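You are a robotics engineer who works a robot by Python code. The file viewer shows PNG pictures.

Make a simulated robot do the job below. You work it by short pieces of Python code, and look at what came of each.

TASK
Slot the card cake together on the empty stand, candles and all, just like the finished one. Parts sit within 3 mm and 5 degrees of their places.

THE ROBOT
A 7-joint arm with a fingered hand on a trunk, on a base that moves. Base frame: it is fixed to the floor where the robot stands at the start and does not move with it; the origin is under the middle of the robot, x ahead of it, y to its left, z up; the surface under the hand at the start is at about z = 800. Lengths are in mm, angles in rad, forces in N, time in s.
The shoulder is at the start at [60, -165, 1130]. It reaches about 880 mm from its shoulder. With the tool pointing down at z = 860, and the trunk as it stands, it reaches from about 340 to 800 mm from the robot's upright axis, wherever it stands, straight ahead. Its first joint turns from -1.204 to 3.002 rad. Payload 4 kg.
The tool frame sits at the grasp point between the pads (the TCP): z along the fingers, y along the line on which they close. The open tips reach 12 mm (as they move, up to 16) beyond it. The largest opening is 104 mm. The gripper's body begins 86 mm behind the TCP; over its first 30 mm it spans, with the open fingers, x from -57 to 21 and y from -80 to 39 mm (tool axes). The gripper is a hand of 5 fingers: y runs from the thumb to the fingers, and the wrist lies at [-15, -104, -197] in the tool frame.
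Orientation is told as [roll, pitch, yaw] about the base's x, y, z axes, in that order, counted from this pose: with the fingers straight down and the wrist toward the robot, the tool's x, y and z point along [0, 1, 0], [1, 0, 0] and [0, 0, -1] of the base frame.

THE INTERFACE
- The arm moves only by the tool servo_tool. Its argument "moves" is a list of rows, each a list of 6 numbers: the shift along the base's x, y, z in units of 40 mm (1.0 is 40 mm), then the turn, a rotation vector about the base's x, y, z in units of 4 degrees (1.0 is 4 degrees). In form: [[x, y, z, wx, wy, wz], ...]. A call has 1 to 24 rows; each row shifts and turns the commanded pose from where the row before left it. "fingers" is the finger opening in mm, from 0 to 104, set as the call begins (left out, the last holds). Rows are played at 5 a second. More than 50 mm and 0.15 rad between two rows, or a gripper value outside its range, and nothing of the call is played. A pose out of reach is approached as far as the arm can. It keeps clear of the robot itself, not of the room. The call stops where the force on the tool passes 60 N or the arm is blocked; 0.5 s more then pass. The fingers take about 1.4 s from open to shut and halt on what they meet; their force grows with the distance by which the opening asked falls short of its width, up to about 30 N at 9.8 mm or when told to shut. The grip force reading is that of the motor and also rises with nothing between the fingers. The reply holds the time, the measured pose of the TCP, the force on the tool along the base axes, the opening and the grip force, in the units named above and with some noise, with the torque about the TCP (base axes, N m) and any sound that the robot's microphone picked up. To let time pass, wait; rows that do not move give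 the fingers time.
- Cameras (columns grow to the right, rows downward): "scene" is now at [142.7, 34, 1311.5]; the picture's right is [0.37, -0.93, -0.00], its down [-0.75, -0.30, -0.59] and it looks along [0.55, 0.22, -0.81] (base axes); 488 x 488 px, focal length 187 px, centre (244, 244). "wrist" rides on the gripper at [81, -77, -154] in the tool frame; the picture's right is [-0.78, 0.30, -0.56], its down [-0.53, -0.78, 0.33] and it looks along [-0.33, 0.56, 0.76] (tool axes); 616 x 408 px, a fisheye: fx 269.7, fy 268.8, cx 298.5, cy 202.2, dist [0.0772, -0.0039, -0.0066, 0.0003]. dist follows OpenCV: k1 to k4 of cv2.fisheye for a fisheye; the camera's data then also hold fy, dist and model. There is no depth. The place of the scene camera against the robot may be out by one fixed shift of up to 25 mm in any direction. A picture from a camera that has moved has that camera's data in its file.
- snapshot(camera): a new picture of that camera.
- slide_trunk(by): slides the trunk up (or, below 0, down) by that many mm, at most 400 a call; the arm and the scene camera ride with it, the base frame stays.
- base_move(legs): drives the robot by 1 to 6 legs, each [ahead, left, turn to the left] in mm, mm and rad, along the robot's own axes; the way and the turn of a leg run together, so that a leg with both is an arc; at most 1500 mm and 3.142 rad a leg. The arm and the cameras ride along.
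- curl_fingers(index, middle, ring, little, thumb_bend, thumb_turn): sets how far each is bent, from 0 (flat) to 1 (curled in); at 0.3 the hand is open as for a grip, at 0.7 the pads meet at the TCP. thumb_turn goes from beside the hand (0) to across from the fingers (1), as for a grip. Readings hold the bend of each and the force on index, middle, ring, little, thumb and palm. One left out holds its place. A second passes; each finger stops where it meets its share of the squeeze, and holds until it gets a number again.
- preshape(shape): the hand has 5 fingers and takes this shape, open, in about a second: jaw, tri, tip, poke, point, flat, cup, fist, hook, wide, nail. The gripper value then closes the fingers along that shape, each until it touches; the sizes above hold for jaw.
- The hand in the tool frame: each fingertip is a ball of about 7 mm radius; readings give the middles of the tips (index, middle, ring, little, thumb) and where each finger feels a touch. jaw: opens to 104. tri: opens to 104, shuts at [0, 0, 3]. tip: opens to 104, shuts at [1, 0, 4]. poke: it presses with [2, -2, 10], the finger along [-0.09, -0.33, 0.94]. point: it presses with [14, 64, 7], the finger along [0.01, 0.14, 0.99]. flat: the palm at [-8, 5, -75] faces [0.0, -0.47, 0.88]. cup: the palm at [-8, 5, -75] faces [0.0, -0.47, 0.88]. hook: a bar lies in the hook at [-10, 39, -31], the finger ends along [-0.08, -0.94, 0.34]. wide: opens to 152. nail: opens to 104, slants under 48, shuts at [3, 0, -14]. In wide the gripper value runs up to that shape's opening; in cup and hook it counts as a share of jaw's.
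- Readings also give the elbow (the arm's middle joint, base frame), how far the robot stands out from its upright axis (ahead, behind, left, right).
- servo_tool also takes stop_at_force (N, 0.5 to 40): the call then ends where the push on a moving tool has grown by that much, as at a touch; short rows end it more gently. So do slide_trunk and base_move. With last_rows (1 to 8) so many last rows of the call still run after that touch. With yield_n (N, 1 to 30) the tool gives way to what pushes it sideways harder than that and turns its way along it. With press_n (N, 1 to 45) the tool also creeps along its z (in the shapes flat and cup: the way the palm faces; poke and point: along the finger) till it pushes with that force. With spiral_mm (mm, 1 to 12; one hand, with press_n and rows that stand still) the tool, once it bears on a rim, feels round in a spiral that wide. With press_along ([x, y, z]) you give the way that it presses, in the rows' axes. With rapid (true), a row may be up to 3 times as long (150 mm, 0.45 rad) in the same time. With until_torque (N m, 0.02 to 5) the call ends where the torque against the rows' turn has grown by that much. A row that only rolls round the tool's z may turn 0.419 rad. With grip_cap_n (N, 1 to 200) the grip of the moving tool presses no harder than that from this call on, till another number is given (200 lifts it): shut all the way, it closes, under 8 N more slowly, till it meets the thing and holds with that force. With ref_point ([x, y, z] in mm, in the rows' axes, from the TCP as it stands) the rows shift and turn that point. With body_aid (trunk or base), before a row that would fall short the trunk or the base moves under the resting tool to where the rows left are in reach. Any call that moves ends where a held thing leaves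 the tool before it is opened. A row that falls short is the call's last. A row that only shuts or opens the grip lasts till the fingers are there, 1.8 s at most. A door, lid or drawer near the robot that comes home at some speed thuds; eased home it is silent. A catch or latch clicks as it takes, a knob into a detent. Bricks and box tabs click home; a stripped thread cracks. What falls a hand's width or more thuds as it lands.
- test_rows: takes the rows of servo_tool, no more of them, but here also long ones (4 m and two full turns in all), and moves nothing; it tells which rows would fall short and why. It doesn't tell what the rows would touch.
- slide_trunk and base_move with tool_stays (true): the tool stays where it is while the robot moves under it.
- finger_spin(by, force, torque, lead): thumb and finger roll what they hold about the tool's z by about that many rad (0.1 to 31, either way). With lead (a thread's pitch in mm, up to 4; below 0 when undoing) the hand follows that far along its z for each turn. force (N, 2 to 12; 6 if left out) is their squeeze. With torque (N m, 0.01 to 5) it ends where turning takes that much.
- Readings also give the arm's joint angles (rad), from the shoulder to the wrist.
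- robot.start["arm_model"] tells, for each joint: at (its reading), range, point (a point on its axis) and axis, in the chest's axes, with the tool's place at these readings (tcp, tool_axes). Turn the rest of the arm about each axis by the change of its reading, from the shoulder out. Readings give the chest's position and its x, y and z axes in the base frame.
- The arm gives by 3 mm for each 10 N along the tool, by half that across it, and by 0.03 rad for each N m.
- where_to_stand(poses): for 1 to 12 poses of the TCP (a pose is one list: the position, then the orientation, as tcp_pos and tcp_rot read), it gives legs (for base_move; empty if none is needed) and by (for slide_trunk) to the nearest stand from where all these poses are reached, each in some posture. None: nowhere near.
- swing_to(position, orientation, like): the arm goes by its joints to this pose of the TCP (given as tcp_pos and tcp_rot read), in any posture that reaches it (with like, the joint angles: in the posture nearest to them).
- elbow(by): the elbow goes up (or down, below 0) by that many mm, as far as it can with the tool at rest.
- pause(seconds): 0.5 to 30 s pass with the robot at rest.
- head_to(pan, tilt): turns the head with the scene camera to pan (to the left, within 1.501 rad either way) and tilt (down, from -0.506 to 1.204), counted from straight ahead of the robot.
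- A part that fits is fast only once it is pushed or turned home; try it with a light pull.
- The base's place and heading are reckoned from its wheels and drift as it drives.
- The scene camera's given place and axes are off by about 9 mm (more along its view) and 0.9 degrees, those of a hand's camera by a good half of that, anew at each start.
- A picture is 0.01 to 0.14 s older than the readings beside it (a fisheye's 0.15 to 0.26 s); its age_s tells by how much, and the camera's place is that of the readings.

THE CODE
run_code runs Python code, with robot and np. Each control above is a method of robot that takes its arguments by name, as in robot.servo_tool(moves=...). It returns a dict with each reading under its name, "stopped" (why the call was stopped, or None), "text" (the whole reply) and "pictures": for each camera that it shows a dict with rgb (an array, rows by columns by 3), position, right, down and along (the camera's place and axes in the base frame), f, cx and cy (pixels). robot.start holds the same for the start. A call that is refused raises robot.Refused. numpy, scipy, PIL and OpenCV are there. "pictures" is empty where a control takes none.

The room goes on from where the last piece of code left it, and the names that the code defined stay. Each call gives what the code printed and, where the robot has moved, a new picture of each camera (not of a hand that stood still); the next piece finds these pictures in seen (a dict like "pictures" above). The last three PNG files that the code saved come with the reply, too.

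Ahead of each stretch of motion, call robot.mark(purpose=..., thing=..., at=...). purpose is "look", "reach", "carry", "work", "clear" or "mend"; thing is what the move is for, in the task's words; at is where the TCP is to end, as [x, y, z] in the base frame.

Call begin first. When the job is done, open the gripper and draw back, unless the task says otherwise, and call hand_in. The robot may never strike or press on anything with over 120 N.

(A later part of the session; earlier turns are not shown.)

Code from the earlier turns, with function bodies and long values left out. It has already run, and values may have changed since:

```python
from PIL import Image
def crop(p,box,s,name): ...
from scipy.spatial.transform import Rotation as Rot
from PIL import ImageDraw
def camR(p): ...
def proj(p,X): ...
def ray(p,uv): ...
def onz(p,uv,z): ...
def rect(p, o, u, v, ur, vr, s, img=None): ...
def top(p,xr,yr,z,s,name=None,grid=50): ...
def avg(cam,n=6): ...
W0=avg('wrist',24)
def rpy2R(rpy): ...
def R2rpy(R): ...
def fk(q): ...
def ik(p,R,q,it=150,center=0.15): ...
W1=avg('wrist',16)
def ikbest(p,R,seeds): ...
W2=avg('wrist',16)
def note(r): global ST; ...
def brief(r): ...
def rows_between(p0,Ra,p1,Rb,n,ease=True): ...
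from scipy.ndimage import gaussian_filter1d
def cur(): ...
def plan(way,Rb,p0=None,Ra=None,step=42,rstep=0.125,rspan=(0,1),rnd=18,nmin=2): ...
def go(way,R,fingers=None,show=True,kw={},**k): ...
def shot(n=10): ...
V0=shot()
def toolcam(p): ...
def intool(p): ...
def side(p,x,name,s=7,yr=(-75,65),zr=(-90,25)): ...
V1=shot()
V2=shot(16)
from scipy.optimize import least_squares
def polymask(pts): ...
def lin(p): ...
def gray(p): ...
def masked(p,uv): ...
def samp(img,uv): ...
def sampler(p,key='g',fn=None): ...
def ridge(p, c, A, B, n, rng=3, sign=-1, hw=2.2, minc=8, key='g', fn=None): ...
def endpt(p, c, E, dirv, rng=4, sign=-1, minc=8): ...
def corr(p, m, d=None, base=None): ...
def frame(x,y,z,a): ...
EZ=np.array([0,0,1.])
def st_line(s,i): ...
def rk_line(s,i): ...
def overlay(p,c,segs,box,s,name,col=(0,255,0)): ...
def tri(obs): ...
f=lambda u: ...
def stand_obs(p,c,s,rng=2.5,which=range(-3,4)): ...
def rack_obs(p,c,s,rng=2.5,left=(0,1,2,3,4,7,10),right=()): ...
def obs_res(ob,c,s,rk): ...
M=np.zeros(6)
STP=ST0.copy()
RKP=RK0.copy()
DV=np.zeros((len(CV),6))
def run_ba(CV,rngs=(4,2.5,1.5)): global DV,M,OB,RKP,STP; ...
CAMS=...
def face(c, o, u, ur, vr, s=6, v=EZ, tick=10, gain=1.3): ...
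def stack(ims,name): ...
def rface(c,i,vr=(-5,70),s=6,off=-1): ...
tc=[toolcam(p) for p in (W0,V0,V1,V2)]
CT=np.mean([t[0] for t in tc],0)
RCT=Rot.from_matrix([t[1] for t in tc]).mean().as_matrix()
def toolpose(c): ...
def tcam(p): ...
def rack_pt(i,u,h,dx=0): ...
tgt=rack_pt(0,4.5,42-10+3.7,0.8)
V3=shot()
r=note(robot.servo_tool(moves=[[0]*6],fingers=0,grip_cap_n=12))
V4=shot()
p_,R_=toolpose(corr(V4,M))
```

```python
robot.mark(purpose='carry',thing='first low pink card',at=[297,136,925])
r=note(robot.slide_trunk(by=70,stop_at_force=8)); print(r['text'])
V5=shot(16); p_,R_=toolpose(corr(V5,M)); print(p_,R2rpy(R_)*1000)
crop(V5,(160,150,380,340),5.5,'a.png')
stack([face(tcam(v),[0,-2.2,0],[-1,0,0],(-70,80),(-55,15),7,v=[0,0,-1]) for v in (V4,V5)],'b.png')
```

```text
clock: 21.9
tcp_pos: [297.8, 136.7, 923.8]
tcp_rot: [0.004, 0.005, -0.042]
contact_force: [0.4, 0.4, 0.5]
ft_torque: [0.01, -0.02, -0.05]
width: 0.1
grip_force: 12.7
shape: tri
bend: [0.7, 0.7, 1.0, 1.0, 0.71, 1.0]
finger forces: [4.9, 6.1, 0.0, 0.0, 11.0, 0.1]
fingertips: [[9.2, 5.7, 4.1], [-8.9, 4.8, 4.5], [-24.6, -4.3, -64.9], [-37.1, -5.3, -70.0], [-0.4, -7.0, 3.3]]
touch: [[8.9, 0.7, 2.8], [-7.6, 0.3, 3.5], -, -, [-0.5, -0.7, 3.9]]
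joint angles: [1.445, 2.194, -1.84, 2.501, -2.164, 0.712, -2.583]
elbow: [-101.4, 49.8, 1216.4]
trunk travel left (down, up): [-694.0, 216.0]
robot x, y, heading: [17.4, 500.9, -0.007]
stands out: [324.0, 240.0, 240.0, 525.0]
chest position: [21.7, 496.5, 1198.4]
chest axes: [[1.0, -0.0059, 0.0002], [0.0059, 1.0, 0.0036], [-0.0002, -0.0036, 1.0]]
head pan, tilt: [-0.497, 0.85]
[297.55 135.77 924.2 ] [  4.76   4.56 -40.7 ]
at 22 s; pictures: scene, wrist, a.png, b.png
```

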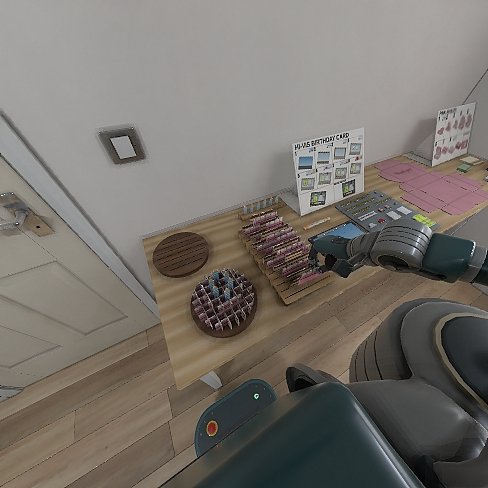

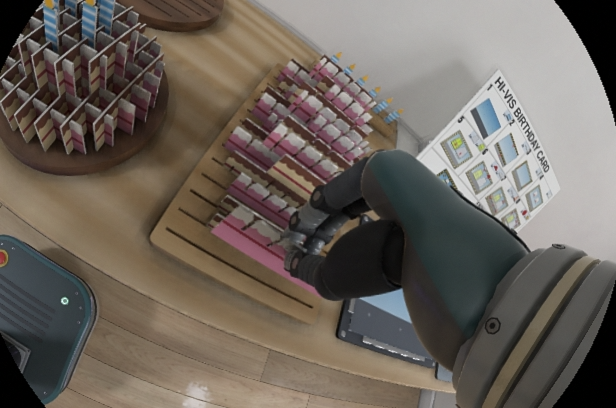

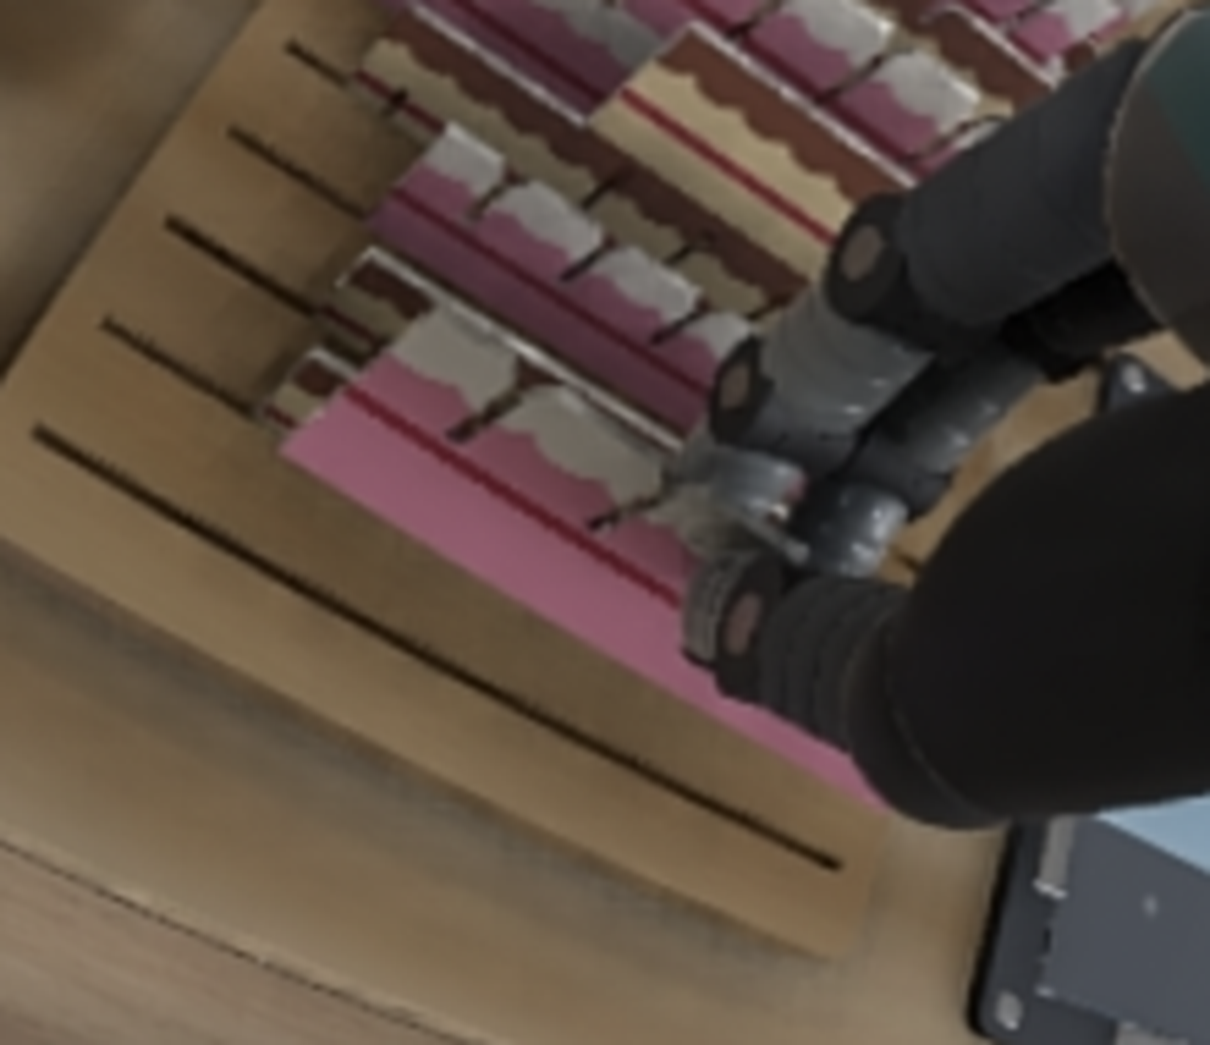

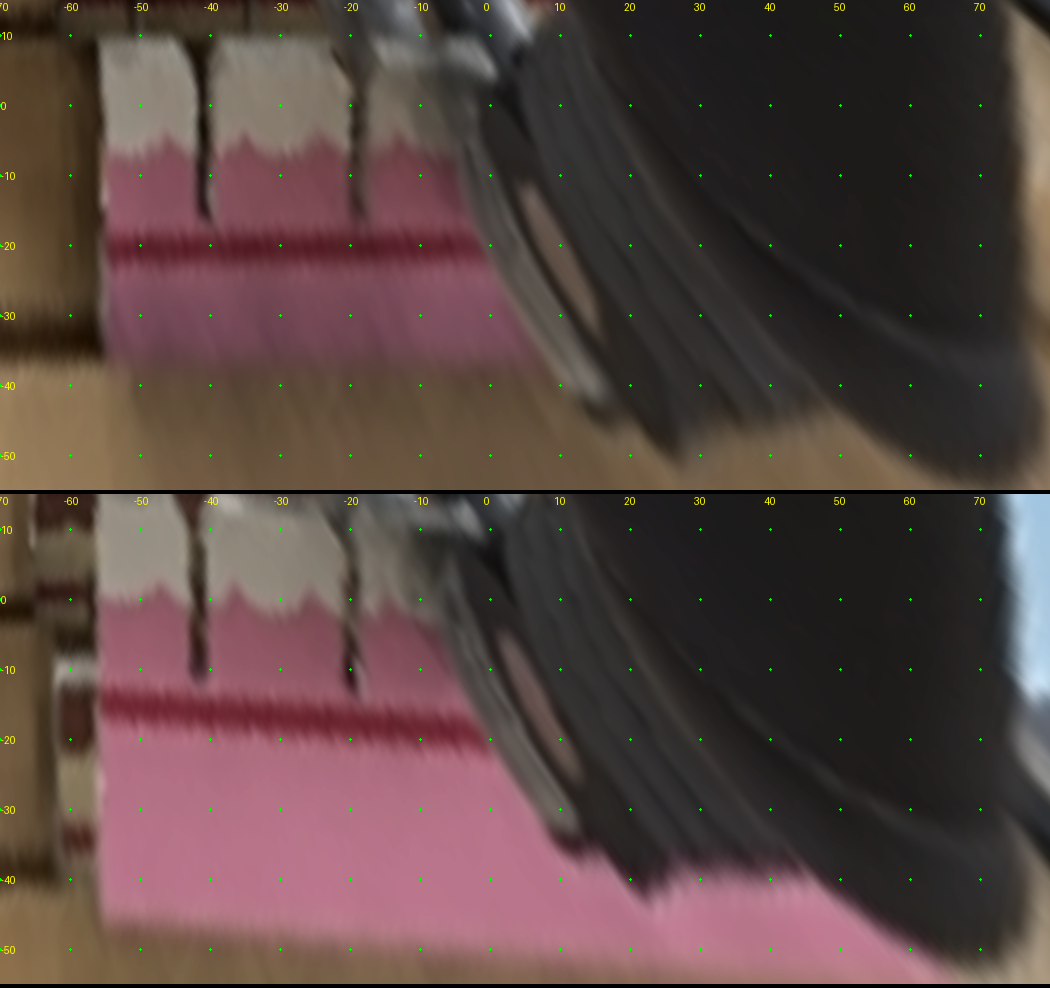

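```python
from scipy.special import erf
import matplotlib; matplotlib.use('Agg'); import matplotlib.pyplot as plt
def locate(p,rk=None,st=False,which=range(-3,4),rngs=(3,1.5),show=True,s=None):
    d=np.zeros(6); s=STP if s is None else s
    for rng in rngs:
        c=corr(p,M,d); ob=(stand_obs(p,c,s,rng,which) if st else [])+(rack_obs(p,c,RKP,rng,**rk) if rk else [])
        F=lambda d:np.r_[obs_res(ob,corr(p,M,d),s,RKP)/0.15,d/([0.0015]*3+[0.8]*3)]
        d=least_squares(F,d,loss='soft_l1',f_scale=1.5,x_scale=[.001]*3+[1]*3).x
    e=obs_res(ob,corr(p,M,d),s,RKP)
    if show: print('locate n',len(e),'rms %.2f'%np.sqrt(np.mean(e**2)),'d',d[:3]*1000,d[3:])
    return corr(p,M,d)
c3=locate(V3,dict(left=(0,1,2,3,4))); c4=locate(V4,dict(left=(0,1,2,3,4))); c5=locate(V5,dict(left=(0,1,2,3,4),right=(0,)))
def profile(p,c,o,u,v,ur,vr,n=60):
    U=np.linspace(*ur,n); V=np.arange(vr[0],vr[1],0.05); X=o+U[None,:,None]*u+V[:,None,None]*v; uv=proj(c,X)
    return V,np.stack([sampler(p,'c%d'%k,lambda a,k=k:a[...,k])(uv).mean(1) for k in range(3)],1)
o,ex,ey=frame(*RKP[:4]); fig,ax=plt.subplots(3,2,figsize=(13,11))
def boxfit(V,g):
    f=lambda x:x[0]+(x[1]-x[0])*0.5*(1+erf((V-x[3])/x[5]/1.414))+(x[2]-x[1])*0.5*(1+erf((V-x[4])/x[5]/1.414))
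    j=np.argmax(np.abs(g-np.median(g))); x=least_squares(lambda x:f(x)-g,[g[0],g[j],g[-1],V[j]-1,V[j]+1,0.5]).x; return x
for a,(nm,args) in zip(ax.ravel(),[('groove V5',(V5,c5,rack_pt(0,0,0),ey,ex,(-60,80),(-6,6))),('groove V3',(V3,c3,rack_pt(0,0,0),ey,ex,(66,86),(-6,6))),('top i1 V3',(V3,c3,rack_pt(1,0,33.5),ey,ex,(20,54),(-5,5))),('top i2 V1',(V1,CAMS['V1'],rack_pt(2,0,33.5),ey,ex,(-20,54),(-5,5))),('stand V0',(V0,CAMS['V0'],st_line(STP,-3)[0]*.5+st_line(STP,-3)[1]*.5,frame(*STP[:4])[2],frame(*STP[:4])[1],(-50,50),(-6,6))),('face i0 V3',(V3,c3,rack_pt(0,0,0,-1),ey,EZ,(26,40),(-5,50)))]):
    V,G=profile(*args); a.plot(V,G[:,0],'r',V,G[:,1],'g',V,G[:,2],'b'); a.set_title(nm); a.grid()
    x=boxfit(V,G.mean(1)); print(nm,x,'width %.2f mid %.2f'%(x[4]-x[3],(x[3]+x[4])/2))
fig.tight_layout(); fig.savefig('a.png',dpi=85)
stack([face(c,rack_pt(i,0,0,-1),-ey,(-65,25),(-5,50),12,tick=5) for c,i in ((c3,3),(c3,1))],'b.png')
```

```text
Traceback (most recent call last):
  File "code20", line 3, in <module>
    import matplotlib; matplotlib.use('Agg'); import matplotlib.pyplot as plt
    ^^^^^^^^^^^^^^^^^
ModuleNotFoundError: No module named 'matplotlib'
at 22 s; pictures: none, as the robot has not moved
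```

```python
from scipy.special import erf
def plot(V,G,title,W=600,H=260):
    im=Image.new('RGB',(W,H),'white'); d=ImageDraw.Draw(im); G=G.reshape(len(V),-1); lo,hi=min(0,G.min()),G.max()*1.05+1e-6
    X=lambda v:(v-V[0])/(V[-1]-V[0])*W; Y=lambda g:H-12-(g-lo)/(hi-lo)*(H-24)
    stp=1 if V[-1]-V[0]<16 else 5 if V[-1]-V[0]<80 else 10
    for t in np.arange(np.ceil(V[0]/stp)*stp,V[-1],stp): d.line([(X(t),0),(X(t),H)],fill=(220,220,220)); d.text((X(t),H-11),'%g'%t,fill='black')
    for k in range(G.shape[1]): d.line(list(zip(X(V),Y(G[:,k]))),fill=['red','green','blue','black'][k%4])
    d.text((2,0),title+' max %.0f'%hi,fill='black'); return im
def grid(ims,nc,name):
    w=max(i.width for i in ims)+4; h=max(i.height for i in ims)+4; o=Image.new('RGB',(w*nc,h*((len(ims)+nc-1)//nc)))
    for k,i in enumerate(ims): o.paste(i,(k%nc*w,k//nc*h))
    o.save(name)
def locate(p,rk=None,st=False,which=range(-3,4),rngs=(3,1.5),show=True,s=None):
    d=np.zeros(6); s=STP if s is None else s
    for rng in rngs:
        c=corr(p,M,d); ob=(stand_obs(p,c,s,rng,which) if st else [])+(rack_obs(p,c,RKP,rng,**rk) if rk else [])
        F=lambda d:np.r_[obs_res(ob,corr(p,M,d),s,RKP)/0.15,d/([0.0015]*3+[0.8]*3)]
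        d=least_squares(F,d,loss='soft_l1',f_scale=1.5,x_scale=[.001]*3+[1]*3).x
    e=obs_res(ob,corr(p,M,d),s,RKP)
    if show: print('locate n',len(e),'rms %.2f'%np.sqrt(np.mean(e**2)),'d',d[:3]*1000,d[3:])
    return corr(p,M,d)
c3=locate(V3,dict(left=(0,1,2,3,4))); c4=locate(V4,dict(left=(0,1,2,3,4))); c5=locate(V5,dict(left=(0,1,2,3,4),right=(0,)))
def profile(p,c,o,u,v,ur,vr,n=60):
    U=np.linspace(*ur,n); V=np.arange(vr[0],vr[1],0.05); X=o+U[None,:,None]*u+V[:,None,None]*v; uv=proj(c,X)
    return V,np.stack([sampler(p,'c%d'%k,lambda a,k=k:a[...,k])(uv).mean(1) for k in range(3)],1)
o,ex,ey=frame(*RKP[:4]); ims=[]
def boxfit(V,g):
    f=lambda x:x[0]+(x[1]-x[0])*0.5*(1+erf((V-x[3])/x[5]/1.414))+(x[2]-x[1])*0.5*(1+erf((V-x[4])/x[5]/1.414))
    j=np.argmax(np.abs(g-np.median(g))); x=least_squares(lambda x:f(x)-g,[g[0],g[j],g[-1],V[j]-1,V[j]+1,0.5]).x; return x
for nm,args in [('groove V5',(V5,c5,rack_pt(0,0,0),ey,ex,(-60,80),(-6,6))),('groove V3',(V3,c3,rack_pt(0,0,0),ey,ex,(66,86),(-6,6))),('top i1 V3',(V3,c3,rack_pt(1,0,33.5),ey,ex,(20,54),(-5,5))),('top i2 V1',(V1,CAMS['V1'],rack_pt(2,0,33.5),ey,ex,(-20,54),(-5,5))),('stand V0',(V0,CAMS['V0'],st_line(STP,-3)[0]*.5+st_line(STP,-3)[1]*.5,frame(*STP[:4])[2],frame(*STP[:4])[1],(-50,50),(-6,6))),('face i0 V3',(V3,c3,rack_pt(0,0,0,-1),ey,EZ,(26,40),(-5,50)))]:
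    V,G=profile(*args); ims.append(plot(V,G,nm))
    x=boxfit(V,G.mean(1)); print(nm,x,'width %.2f mid %.2f'%(x[4]-x[3],(x[3]+x[4])/2))
grid(ims,2,'a.png')
stack([face(c,rack_pt(i,0,0,-1),-ey,(-65,25),(-5,50),12,tick=5) for c,i in ((c3,0),(c3,3))],'b.png')
```

```text
locate n 18 rms 0.08 d [ 0.01 -0.1  -0.94] [ 0.41 -1.01  0.  ]
locate n 18 rms 0.09 d [ 0.12 -0.36 -1.01] [ 0.55 -0.97  0.81]
locate n 22 rms 0.06 d [-0.19 -0.28  0.03] [-0.04 -0.65  0.52]
groove V5 [90.94 18.14 79.07 -1.18  1.18  0.75] width 2.36 mid -0.00
groove V3 [94.77 22.02 74.09 -1.13  1.42  0.57] width 2.55 mid 0.15
top i1 V3 [17.47 94.28 22.49  1.27  3.56  0.56] width 2.29 mid 2.42
top i2 V1 [ 26.82 154.27  35.17  -1.07   0.99   0.43] width 2.06 mid -0.04
stand V0 [59.98 10.74 57.02 -1.13  1.11  0.68] width 2.24 mid -0.01
face i0 V3 [     57.81     123.27 -146874.3       33.81      77.42       8.55] width 43.61 mid 55.61
at 22 s; pictures: a.png, b.png
```

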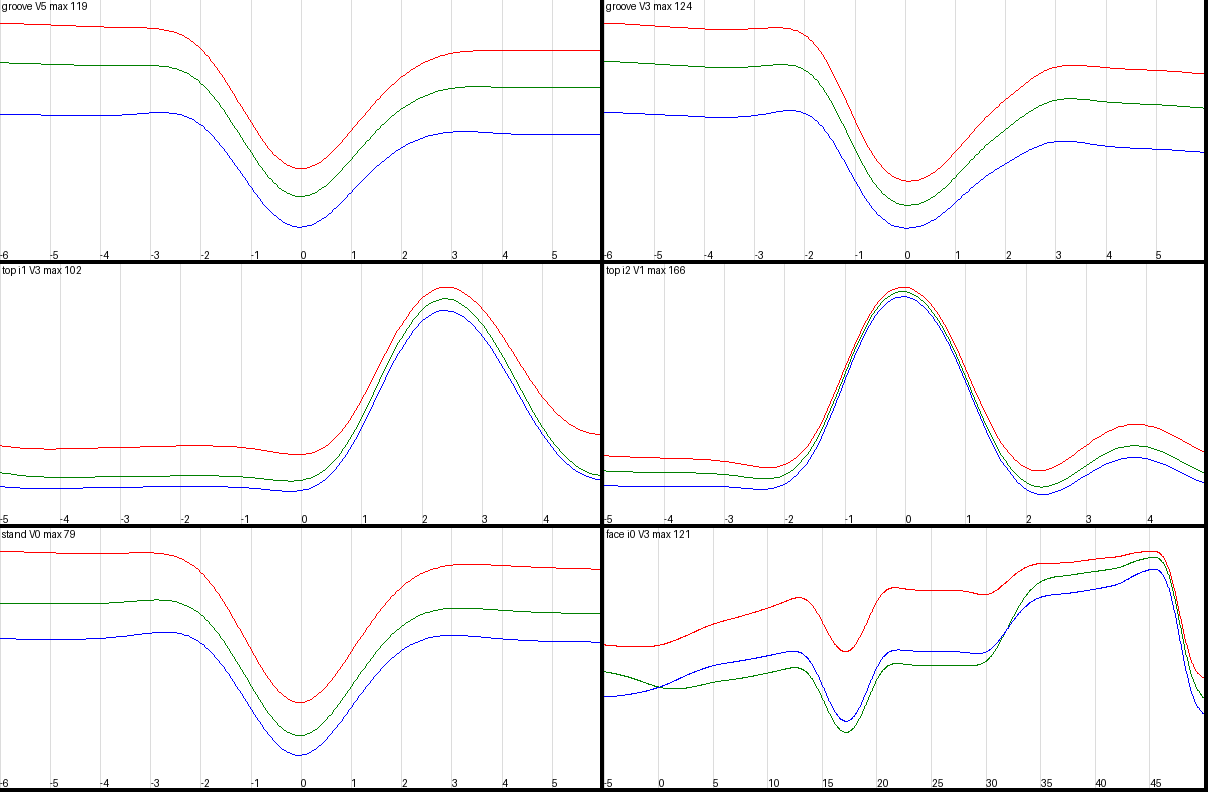

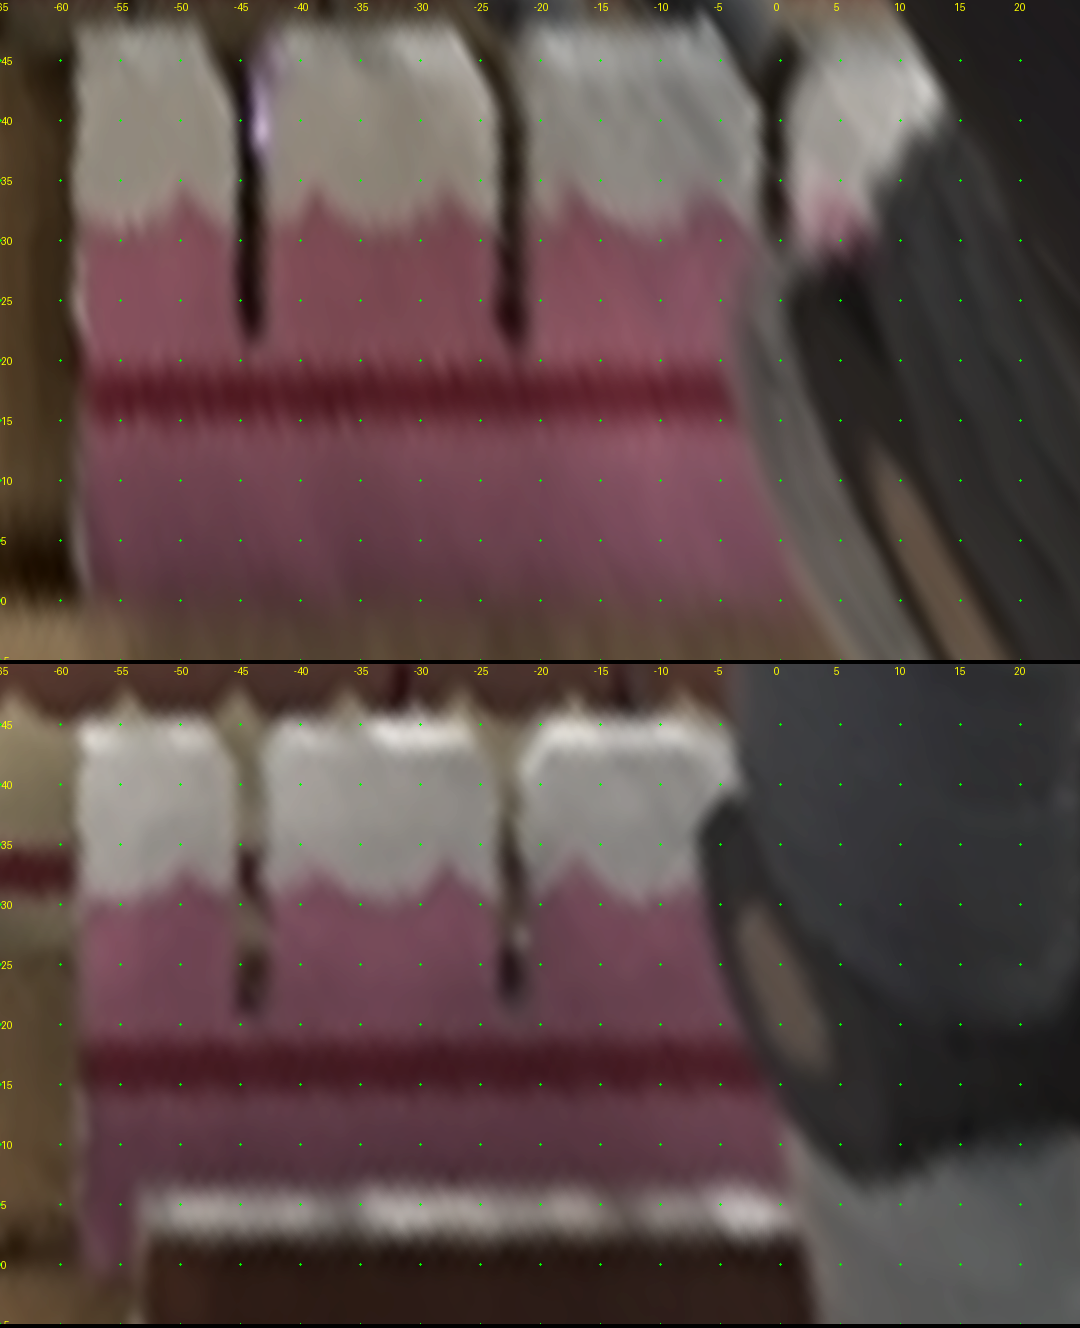

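```python
ALLV=[('W0',W0,CAMS['W0']),('V1',V1,CAMS['V1']),('V2',V2,CAMS['V2']),('V3',V3,c3),('V4',V4,c4),('V5',V5,c5)]
for i,h,ur in ((1,33.5,(42,54)),(2,33.5,(30,54)),(4,33.5,(45,72)),(4,75,(0,30)),(6,75,(20,48)),(9,75,(-10,20)),(11,75,(0,30)),(13,75,(20,48))):
    out=[]; A=[];b=[]
    for nm,p,c in ALLV:
        V,G=profile(p,c,rack_pt(i,0,h),ey,ex,ur,(-5,5)); g=G.min(1); j=np.argmax(g)
        X=rack_pt(i,np.mean(ur),h); dv=X-c['position']; k=(dv@ex)/-dv[2]
        out.append('%s %.2f (k %.2f, %d)'%(nm,V[j],k,g[j]))
    print(i,h,' | '.join(out))
```

```text
1 33.5 W0 -0.05 (k -0.23, 160) | V1 -0.00 (k -0.27, 128) | V2 -0.00 (k 0.55, 128) | V3 2.35 (k 0.63, 101) | V4 2.40 (k 0.63, 101) | V5 2.25 (k 0.44, 86)
2 33.5 W0 -0.05 (k -0.16, 167) | V1 -0.05 (k -0.18, 150) | V2 -0.00 (k 0.68, 130) | V3 0.05 (k 0.79, 106) | V4 0.05 (k 0.78, 113) | V5 -0.15 (k 0.55, 107)
4 33.5 W0 1.20 (k -0.03, 150) | V1 1.20 (k 0.01, 150) | V2 1.20 (k 0.93, 129) | V3 0.85 (k 1.09, 148) | V4 0.90 (k 1.09, 134) | V5 1.05 (k 0.76, 113)
4 75 W0 2.35 (k -0.03, 160) | V1 2.40 (k 0.01, 164) | V2 0.25 (k 1.20, 150) | V3 -0.50 (k 1.49, 154) | V4 -0.45 (k 1.48, 149) | V5 0.60 (k 0.93, 131)
6 75 W0 2.10 (k 0.12, 170) | V1 1.90 (k 0.23, 166) | V2 -0.40 (k 1.52, 143) | V3 -1.80 (k 1.90, 144) | V4 -1.70 (k 1.89, 129) | V5 -0.00 (k 1.19, 135)
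9 75 W0 1.70 (k 0.35, 139) | V1 1.25 (k 0.55, 151) | V2 -1.10 (k 2.01, 128) | V3 -3.30 (k 2.52, 121) | V4 -3.10 (k 2.51, 108) | V5 -1.15 (k 1.58, 111)
11 75 W0 1.50 (k 0.50, 128) | V1 0.75 (k 0.77, 130) | V2 -2.20 (k 2.34, 133) | V3 -4.20 (k 2.94, 137) | V4 -4.80 (k 2.92, 132) | V5 -2.15 (k 1.84, 101)
13 75 W0 1.15 (k 0.66, 118) | V1 0.25 (k 0.99, 118) | V2 1.50 (k 2.67, 140) | V3 -5.00 (k 3.36, 169) | V4 -5.00 (k 3.34, 169) | V5 4.95 (k 2.10, 146)
at 22 s; pictures: none, as the robot has not moved
```

```python
def chan(p,w):
    w=tuple(w); return sampler(p,'w%s'%(w,),lambda a:a@np.array(w,float))
def meas(p,c,X,N,T,w,kind,pol,rng=2.5,hw=2.0,minc=6,along=1.0,mask=True):
    # X points, N normals, T tangents (3D); edge: value rises along N when pol>0; ridge: bright when pol>0; hw in mm
    S=chan(p,w); uv=proj(c,X); tg=proj(c,X+0.5*T)-uv; tg/=np.linalg.norm(tg,axis=1,keepdims=True); nr=np.stack([-tg[:,1],tg[:,0]],1)
    dn=((proj(c,X+0.5*N)-uv)*nr).sum(1)*2; nr*=np.sign(dn)[:,None]; sc=np.abs(dn)
    o=np.arange(-rng-5,rng+5.01,0.1); a=np.linspace(-along,along,3)
    G=pol*S(uv[:,None,None,:]+o[None,:,None,None]*nr[:,None,None,:]+a[None,None,:,None]*tg[:,None,None,:]).mean(2)
    if kind=='edge': D=gaussian_filter1d(G,6,axis=1,order=1)*22
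    else:
        G=gaussian_filter1d(G,5,axis=1); D=np.zeros_like(G)
        for i in range(len(X)):
            k=int(np.clip(hw*sc[i],1.6,4)*10); D[i,k:-k]=G[i,k:-k]-0.5*(G[i,:-2*k]+G[i,2*k:])
    D[:,:50]=-1e9; D[:,-50:]=-1e9; j=np.argmax(D,1); I=np.arange(len(X)); pk=D[I,j]
    ok=(j>50)&(j<len(o)-51)&(pk>minc)
    dj=np.where(ok,0.5*(D[I,j-1]-D[I,j+1])/(D[I,j-1]-2*D[I,j]+D[I,j+1]-1e-9),0); off=o[j]+0.1*dj
    if mask: ok&=~masked(p,uv)
    return uv+off[:,None]*nr,nr,ok,off/sc,pk
HM=polymask([(277,228),(289,205),(312,178),(368,146),(405,146),(470,190),(530,243),(616,243),(616,408),(450,408),(450,372),(420,345),(400,294),(345,306),(322,305),(308,292),(286,282),(279,268),(281,250),(276,240)])
LUM=(0.3,0.59,0.11); ims=[]
for p,c,i,h0,ur,pol,ln in ((V3,c3,3,31.5,(-2,57),1,0),(V5,c5,3,31.5,(-25,57),1,0),(V5,c5,5,31.5,(40,86),1,0.03),(V5,c5,5,71.5,(-40,54),1,0.03),(V3,c3,2,23,(0,57),-1,0),(V5,c5,4,63,(-25,33),-1,0.03)):
    U=np.arange(ur[0],ur[1],0.5); X=rack_pt(i,0,h0,-1+ln*(h0+7))+U[:,None]*ey
    _,_,ok,off,_=meas(p,c,X,EZ[None],ey[None],LUM,'edge',pol,rng=3.5,along=0.2)
    ims.append(plot(U,np.where(ok,off+4,0),'card %d h0 %.1f'%(i,h0)))
    ph=2*np.pi*U/11; A=np.stack([U*0+1,np.cos(ph),np.sin(ph),np.cos(2*ph),np.sin(2*ph),np.cos(3*ph)],1); good=ok&(np.abs((U+11)%22-11)>2.5)
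    print(i,h0,np.linalg.lstsq(A[good],off[good]+h0,rcond=None)[0])
grid(ims,2,'a.png')
for p,c in ((V2,CAMS['V2']),(V3,c3),(V5,c5)):
  for i,h0,ur,ln in ((3,16.5,(10,55),0),(5,16.5,(60,85),0.03),(5,56.5,(38,54),0.03),(2,7.5,(30,55),0),(4,47.5,(0,30),0.03)):
    U=np.arange(ur[0],ur[1],2); X=rack_pt(i,0,h0,-1+ln*(h0+7))+U[:,None]*ey
    _,_,ok,off,_=meas(p,c,X,EZ[None],ey[None],LUM,'ridge',-1,hw=3.5); print(i,'%.2f'%(np.median(off[ok])+h0),end=' | ')
  print()
stack([face(c5,rack_pt(5,0,0,-1),-(ey),(-95,60),(0,90),7,v=EZ+0.03*ex,tick=10)],'b.png')
```

```text
3 31.5 [31.34 -1.16 -0.13  0.35 -0.05 -0.15]
3 31.5 [31.19 -0.89 -0.02  0.26  0.01 -0.12]
5 31.5 [28.24 -1.17  0.12  0.23 -0.2  -0.12]
5 71.5 [70.03  5.18  0.15  3.43 -0.39  0.93]
2 23 [21.6  -1.15 -0.19  0.28  0.14 -0.23]
4 63 [61.22 -1.1  -0.31  0.27  0.13 -0.09]
3 16.66 | 5 14.08 | 5 54.90 | 2 6.76 | 4 48.65 | 
3 16.51 | 5 15.92 | 5 55.32 | 2 6.37 | 4 48.43 | 
3 16.41 | 5 14.33 | 5 53.89 | 2 4.49 | 4 48.47 |
at 22 s; pictures: a.png, b.png
```

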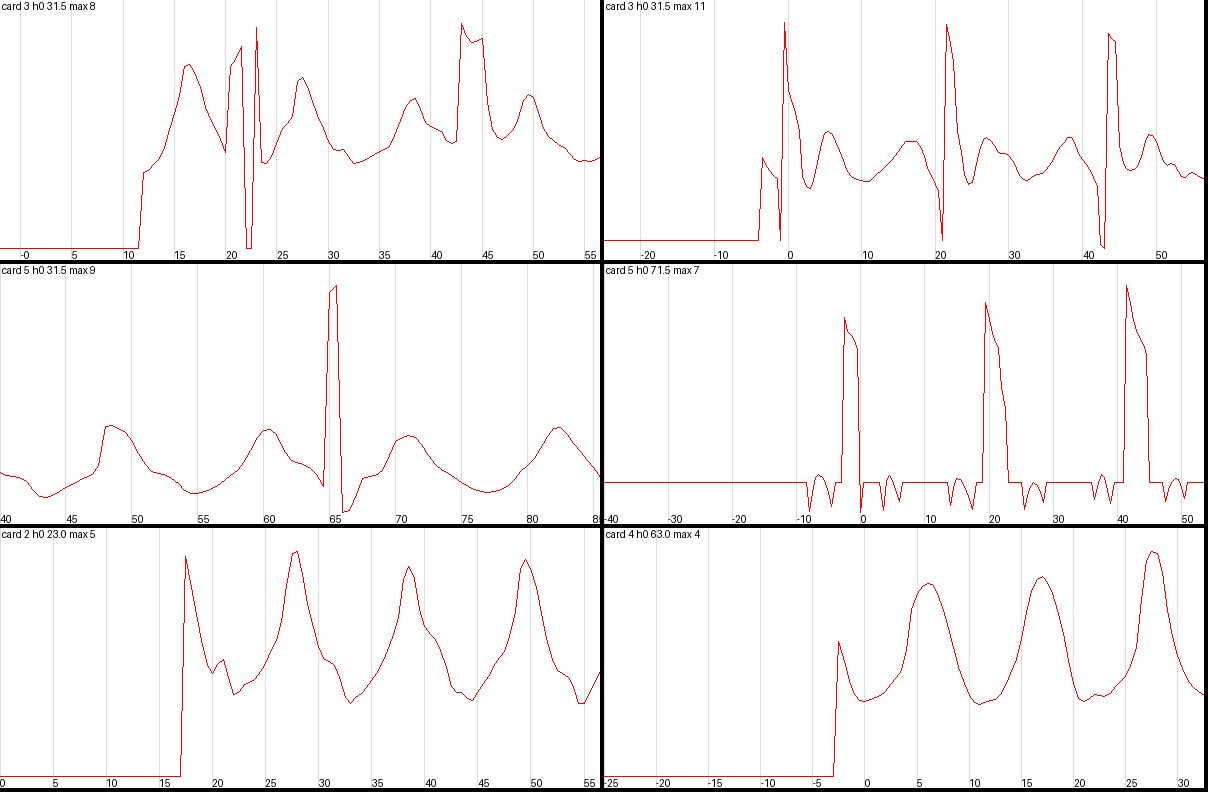

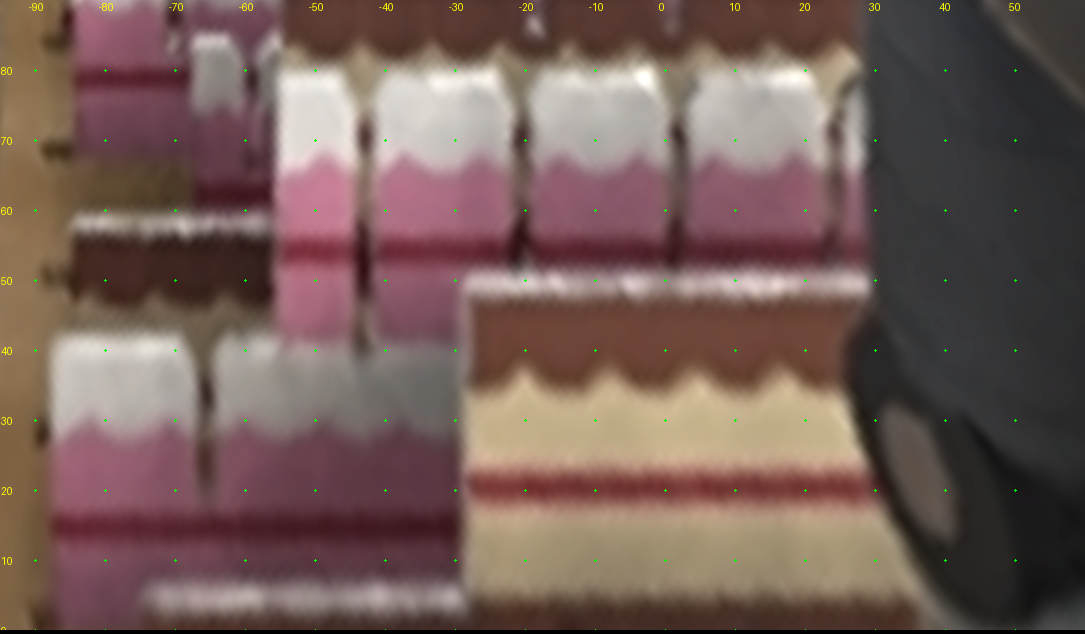

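```python
PN=['H1','H2','hs1','hs2','hc1','hc2','Ds','Dr','a1','a2']
PAT=dict(H1=42.5,H2=82.5,hs1=16.5,hs2=58.,hc1=31.3,hc2=71.,Ds=9.7,Dr=9.7,a1=-1.15,a2=0.3)
def dims(k): return np.sqrt(88**2-(22*k)**2),(np.sqrt(56**2-(22*k)**2) if k<3 else 0.)
def slots(k):
    L,U=dims(k); return [22*j for j in range(-3,4) if abs(22*j)<L-3]
def feats(col,k):
    # list of (name, U array, function(PAT)->(u,h,w), normal, tangent, channel, kind, pol, hw)
    L,U=dims(k); sl=np.array(slots(k),float); F=[]; pink=col=='p'
    far=lambda u,m:np.abs(u[:,None]-sl).min(1)>m
    def add(n,fn,N,T,w,kind,pol,hw=2.,wt=1.): F.append(dict(n=n,fn=fn,N=np.array(N,float),T=np.array(T,float),w=w,kind=kind,pol=pol,hw=hw,wt=wt))
    for t,half in ((1,L),(2,U)):
        if half==0: continue
        u=np.arange(-half+2.5,half-2,2.5); u=u[far(u,3)]
        add('stripe%d'%t,lambda P,u=u,t=t:np.stack([u,u*0-1,u*0+P['hs%d'%t]],1),(0,0,1),(1,0,0),LUM,'ridge',-1,3.5)
        u=np.arange(-half+2.5,half-2,1.1); u=u[far(u,3)]; ph=2*np.pi*u/11
        add('scal%d'%t,lambda P,u=u,t=t,ph=ph:np.stack([u,u*0-1,P['hc%d'%t]+P['a1']*np.cos(ph)+P['a2']*np.cos(2*ph)],1),(0,0,1),(1,0,0),LUM,'edge',1 if pink else -1,wt=0.5)
        F[-1]['slope']=1.15*2*np.pi/11*np.sin(ph)
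        if not pink:
            u=np.arange(-half+3,half-2,3.); u=u[np.abs(u)>U+3] if t==1 and U>0 else u
            if t==2 and k<2: u=u[np.abs(np.abs(u)-(33 if k==0 else 11))>4.5]
            add('top%d'%t,lambda P,u=u,t=t:np.stack([u,u*0,u*0+P['H%d'%t]],1),(0,0,1),(1,0,0),LUM,'ridge',1,5)
    h=np.r_[np.arange(-7 if pink else 2,13,2.5),np.arange(21,29,2.5)]
    for sg in (1,-1):
        add('end',lambda P,h=h,sg=sg:np.stack([h*0+sg*L,h*0-1,h],1),(sg,0,0),(0,0,1),(1,-1,0) if pink else (0.5,0.5,-1),'edge',-1,wt=0.5)
    uu=[];hh=[]
    for s in sl:
        up=abs(s)<U-3
        H=(([46,49,52,63,66] if up else [24,26,28]) if pink else ([5,8,11,21.5,24,27] if up else [5,8,11]))
        uu+=[s]*len(H); hh+=H
    uu=np.array(uu,float); hh=np.array(hh,float)
    add('slot',lambda P:np.stack([uu,uu*0-1,hh],1),(1,0,0),(0,0,1),(1,-1,0) if pink else (0.5,0.5,-1),'ridge',-1,2.8,wt=0.5)
    u=np.arange(-L+2,L-1.5,2.); u=u if pink else u[far(u,5)]
    add('bot',lambda P,u=u:np.stack([u,u*0-1,u*0-(P['Ds'] if pink else 0)],1),(0,0,1),(1,0,0),LUM,'edge',1)
    return F
def inside(col,k,u,h,m=2.):
    L,U=dims(k); return (h>(-PAT['Ds'] if col=='p' else 0)-m)&(((np.abs(u)<L+m)&(h<PAT['H1']+m))|((U>0)&(np.abs(u)<U+m)&(h<PAT['H2']+m)))
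def hidden(C,X,others,m=2.5):
    hid=np.zeros(len(X),bool)
    for col,k,(t,R) in others:
        a=R.T@(C-t); b=(X-t)@R
        for w in (-1,1):
            s=(w-a[1])/(b[:,1]-a[1]+1e-9); Q=a+(b-a)*s[:,None]; hid|=(s>0)&(s<0.995)&inside(col,k,Q[:,0],Q[:,2],m)
    return hid
def card_obs(p,c,col,k,pose,others=(),rng=2.5,zmin=None,skip=(),minc=5):
    # card axes: u (length), w (through, away from the camera), h (up); left-handed triple kept as matrix columns
    t,R=pose; ob=[]
    for f in feats(col,k):
        if f['n'] in skip: continue
        Q=f['fn'](PAT)
        if len(Q)==0: continue
        X=t+Q@R.T; T=np.tile(f['T'],(len(Q),1)); N=np.tile(f['N'],(len(Q),1))
        if 'slope' in f: T[:,2]=f['slope']*0.8; N[:,0]=-f['slope']*0.8
        uv,nr,ok,off,pk=meas(p,c,X,N@R.T,T@R.T,f['w'],f['kind'],f['pol'],rng=rng,hw=f['hw'],minc=minc,along=0.3 if 'slope' in f else 1)
        ok&=~hidden(c['position'],X,others)
        if zmin is not None: ok&=X[:,2]>zmin
        if ok.any(): ob.append((f,ok,uv[ok],nr[ok]))
    return ob
def card_res(ob,c,pose,P=None):
    t,R=pose; P=PAT if P is None else P
    if not ob: return np.zeros(0)
    X=np.vstack([f['fn'](P)[ok] for f,ok,_,_ in ob]); uv=proj(c,t+X@R.T)
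    return ((uv-np.vstack([o[2] for o in ob]))*np.vstack([o[3] for o in ob])).sum(1)*np.concatenate([np.full(len(o[2]),o[0]['wt']) for o in ob])
RACK=[('p',3),('b',3),('b',3),('p',3),('b',2),('p',0),('b',1),('p',2),('p',1),('b',0),('p',2),('b',2),('p',1),('b',1)]
RST=np.zeros((14,4)); RST[7,0]=RST[10,0]=-12; RST[:,2]=[0,0,0,0,.03,-.03,.03,0,0,.03,0,.03,0,.03]   # u shift, x shift, lean, yaw
def rack_pose(i,s=None,P=None):
    s=RST[i] if s is None else s; P=PAT if P is None else P; o,ex,ey=frame(*RKP[:4]); R=np.array([ey,ex,EZ]).T
    R=Rot.from_rotvec(ey*s[2]+EZ*s[3]).as_matrix()@R; b=rack_pt(i,s[0],-P['Dr'],s[1])
    return b+R[:,2]*(P['Ds'] if RACK[i][0]=='p' else 0),R
RT=np.array([[1,0,0],[0,1,0],[0,0,-1.]])
def hand_pose(x): return x[:3].copy(),Rot.from_rotvec(x[3:]).as_matrix()@RT
def show_obs(p,c,obs,box,s,name,poses=()):
    im=crop(p,box,s,name); d=ImageDraw.Draw(im)
    for ob in obs:
        for f,ok,uv,nr in ob:
            for u in (uv-box[:2]+0.5)*s: d.ellipse([u[0]-1.2,u[1]-1.2,u[0]+1.2,u[1]+1.2],fill=(0,255,0))
    for col,k,(t,R) in poses:
        L,U=dims(k); b=-PAT['Ds'] if col=='p' else 0; H1,H2=PAT['H1'],PAT['H2']
        O=[(L,b),(L,H1)]+([(U,H1),(U,H2),(-U,H2),(-U,H1)] if U else [])+[(-L,H1),(-L,b),(L,b)]
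        for a,e in zip(O[:-1],O[1:]):
            Q=np.linspace([a[0],-1,a[1]],[e[0],-1,e[1]],10); d.line([tuple(u) for u in (proj(c,t+Q@R.T)-box[:2]+0.5)*s],fill=(0,200,255))
    im.save(name); return im
def fit_rack_card(i,views,present,rngs=(3,2,1.2),starts=None):
    col,k=RACK[i]; best=None
    for s0 in (starts if starts is not None else [RST[i]]):
        s=np.array(s0,float)
        for rng in rngs:
            oth=[(*RACK[j],rack_pose(j)) for j in present if j!=i]
            obs=[card_obs(p,c,col,k,rack_pose(i,s),oth,rng,zmin=RKP[2]+3,skip=('bot',)) for p,c in views]
            F=lambda s:np.concatenate([card_res(ob,c,rack_pose(i,s))/0.25 for ob,(p,c) in zip(obs,views)]+[(s-[s0[0],0,0,0])/[5,0.2,0.05,0.002]])
            so=least_squares(F,s,loss='cauchy',x_scale=[1,1,.02,.01]); s=so.x
        sc=(np.abs(so.fun)<1.5).sum()
        if best is None or sc>best[0]: best=(sc,s,len(so.fun))
    return best
vs=[(V1,CAMS['V1']),(V2,CAMS['V2']),(V3,c3),(V5,c5)]
for i in range(2,14):
    sc,s,n=fit_rack_card(i,vs if i>5 else vs[1:],range(1,14),starts=[[RST[i,0],0,l,0] for l in (-.06,-.03,0,.03,.06)]); RST[i]=s; print(i,RACK[i],sc,n,s[:2],s[2:]*1000)
```

```text
2 ('b', 3) 155 162 [ 0.14 -0.48] [22.42  1.7 ]
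3 ('p', 3) 194 196 [-0.09  0.04] [-0.09  0.75]
4 ('b', 2) 341 346 [ 0.17 -0.24] [35.95 -1.65]
5 ('p', 0) 360 375 [-0.09 -0.46] [-25.59  -1.17]
6 ('b', 1) 420 445 [0.18 0.07] [30.1   0.25]
7 ('p', 2) 397 401 [-12.14   0.15] [1.84 1.69]
8 ('p', 1) 449 456 [-0.01  0.06] [-30.89   3.72]
9 ('b', 0) 189 222 [ 0.1  -0.12] [31.67  0.31]
10 ('p', 2) 222 223 [-13.78  -0.06] [55.53  1.93]
11 ('b', 2) 174 185 [ 0.24 -0.22] [33.13  0.17]
12 ('p', 1) 392 399 [0.18 0.04] [-33.77   4.83]
13 ('b', 1) 102 120 [ 0.78 -0.09] [31.16  0.21]
at 22 s; pictures: none, as the robot has not moved
```

```python
def fit_hand(p,col,k,x0,rngs=(5,3,2,1.2),show=True,others=(),prior=None,skip=()):
    c=tcam(p); x=np.array(x0,float); prior=np.array([5,3,5,.15,.15,.15]) if prior is None else np.array(prior)
    for rng in rngs:
        ob=card_obs(p,c,col,k,hand_pose(x),others,rng,skip=skip)
        F=lambda x:np.r_[card_res(ob,c,hand_pose(x))/max(0.15,rng*0.12),(x-x0)/prior]
        so=least_squares(F,x,loss='cauchy',f_scale=1.3,x_scale=[1,1,1,.02,.02,.02]); x=so.x
    e=card_res(ob,c,hand_pose(x)); cov=np.linalg.inv(so.jac.T@so.jac)
    if show:
        print('hand fit t',x[:3],'deg',np.degrees(x[3:]),'sd',np.sqrt(np.diag(cov))[:3],np.degrees(np.sqrt(np.diag(cov))[3:]),'n',len(e),'inl',(np.abs(e)<0.4).sum(),'mad %.3f'%np.median(np.abs(e)))
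    return x,ob,cov
def by_feat(ob,c,pose): return ' '.join('%s:%d/%.2f/%.2f'%(o[0]['n'],len(o[2]),np.median(card_res([o],c,pose))/o[0]['wt'],np.median(np.abs(card_res([o],c,pose)))/o[0]['wt']) for o in ob)
XH,ob,cov=fit_hand(V5,'p',3,[-3,-1.5,36,0,0,0.03]); print(by_feat(ob,tcam(V5),hand_pose(XH)))
ids=list(range(2,14))
for it in range(2):
    OBS={i:[card_obs(p,c,*RACK[i],rack_pose(i),[(*RACK[j],rack_pose(j)) for j in range(1,14) if j!=i],1.5,zmin=RKP[2]+3,skip=('bot',)) for p,c in (vs if i>5 else vs[1:])] for i in ids}
    keys=['H1','H2','hs1','hs2','hc1','hc2','Ds','Dr','a1','a2']
    def F(x):
        P=dict(zip(keys,x[:10])); R=[card_res(ob,tcam(V5),hand_pose(x[10:16]),P)/0.15,[(P['Ds']-P['Dr'])/0.05]]
        for n,i in enumerate(ids):
            s=x[16+4*n:20+4*n]; R.append(s[[1,3]]/[0.15,0.002])
            for o_,(p,c) in zip(OBS[i],vs if i>5 else vs[1:]): R.append(card_res(o_,c,rack_pose(i,s,P),P)/0.2)
        return np.concatenate(R)
    x=np.r_[[PAT[k] for k in keys],XH,RST[ids].ravel()]; so=least_squares(F,x,loss='cauchy',f_scale=1.3,x_scale='jac',max_nfev=12); x=so.x
    PAT=dict(zip(keys,map(float,x[:10]))); RST[ids]=x[16:].reshape(-1,4)
    XH,ob,cov=fit_hand(V5,'p',3,x[10:16],rngs=(2,1.2))
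    print({k:round(v,2) for k,v in PAT.items()})
print(by_feat(ob,tcam(V5),hand_pose(XH)))
print(np.c_[RST[:,:2],RST[:,2:]*1000])
for i in (2,3,4,5):
    for o_,(p,c) in zip(OBS[i],vs[1:]): print(i,by_feat(o_,c,rack_pose(i)))
show_obs(V5,tcam(V5),[ob],(200,190,340,310),8,'a.png',[('p',3,hand_pose(XH))])
```

```text
hand fit t [-2.72 -2.5  35.98] deg [3.98 1.   1.53] sd [0.15 0.34 0.84] [0.14 0.32 0.15] n 88 inl 88 mad 0.058
stripe1:13/-0.15/0.15 scal1:22/0.22/0.22 end:12/-0.03/0.06 slot:6/0.05/0.05 bot:35/0.02/0.04
hand fit t [-2.66 -2.63 35.66] deg [4.31 1.11 1.48] sd [0.15 0.33 0.84] [0.15 0.32 0.15] n 88 inl 88 mad 0.061
{'H1': 42.83, 'H2': 82.64, 'hs1': 16.2, 'hs2': 57.92, 'hc1': 30.96, 'hc2': 70.73, 'Ds': 9.56, 'Dr': 9.6, 'a1': -1.1, 'a2': 0.3}
hand fit t [-2.66 -2.64 35.65] deg [4.34 1.12 1.48] sd [0.15 0.33 0.84] [0.15 0.32 0.15] n 88 inl 88 mad 0.061
{'H1': 42.82, 'H2': 82.63, 'hs1': 16.19, 'hs2': 57.91, 'hc1': 30.94, 'hc2': 70.71, 'Ds': 9.53, 'Dr': 9.58, 'a1': -1.09, 'a2': 0.31}
stripe1:13/-0.21/0.21 scal1:22/0.25/0.25 end:12/-0.03/0.07 slot:6/0.05/0.05 bot:35/0.01/0.04
[[  0.     0.     0.     0.  ]
 [  0.     0.     0.     0.  ]
 [  0.07  -0.05   6.52   1.42]
 [ -0.17   0.13   5.45   0.54]
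 [  0.15   0.16  28.7    1.98]
 [ -0.15  -0.18 -24.78  -1.33]
 [  0.08   0.14  28.21   0.86]
 [-12.21   0.2    3.35   1.45]
 [ -0.06   0.09 -29.87   2.15]
 [  0.2    0.03  28.92   1.43]
 [-13.85  -0.03  59.24   2.36]
 [  0.24  -0.01  29.13   2.61]
 [  0.14   0.01 -30.43   2.1 ]
 [  0.71   0.06  28.26  -0.29]]
2 stripe1:17/-0.05/0.05 scal1:36/-0.11/0.11 top1:19/0.00/0.02
2 stripe1:11/0.14/0.14 scal1:23/-0.00/0.12 top1:13/-0.09/0.09
2 stripe1:8/0.83/0.83 scal1:12/-0.12/0.13 top1:20/0.11/0.11
3 stripe1:17/-0.11/0.11 scal1:37/-0.02/0.12 end:7/0.22/0.22 slot:9/-0.18/0.18
3 stripe1:12/-0.05/0.05 scal1:28/0.02/0.15 end:7/0.31/0.31 slot:6/-0.15/0.15
3 stripe1:18/0.10/0.10 scal1:36/0.15/0.16 end:7/0.18/0.18 slot:9/0.01/0.04
4 stripe1:3/-0.01/0.01 scal1:59/-0.11/0.11 top1:13/-0.09/0.09 stripe2:13/-0.12/0.12 scal2:32/-0.10/0.16 top2:16/-0.03/0.05
4 stripe1:4/0.13/0.13 scal1:11/-0.00/0.09 top1:13/0.16/0.16 stripe2:9/0.04/0.04 scal2:24/-0.04/0.15 top2:13/0.03/0.05
4 stripe1:4/0.07/0.07 scal1:57/0.02/0.09 top1:13/0.00/0.02 stripe2:10/0.04/0.04 scal2:22/0.00/0.07 top2:12/0.13/0.13 slot:1/0.24/0.24
5 stripe1:16/0.44/0.44 scal1:37/-0.18/0.18 stripe2:4/-0.19/0.19 scal2:48/-0.12/0.23 end:7/0.00/0.05 slot:14/-0.08/0.09
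5 stripe1:3/0.09/0.09 scal1:38/0.02/0.14 stripe2:5/-0.03/0.03 scal2:48/0.01/0.17 end:7/0.16/0.16 slot:10/0.14/0.14
5 stripe1:16/-0.02/0.04 scal1:38/0.01/0.09 stripe2:18/0.33/0.33 scal2:43/0.06/0.08 end:7/0.39/0.39 slot:12/0.14/0.14
at 22 s; pictures: a.png
```

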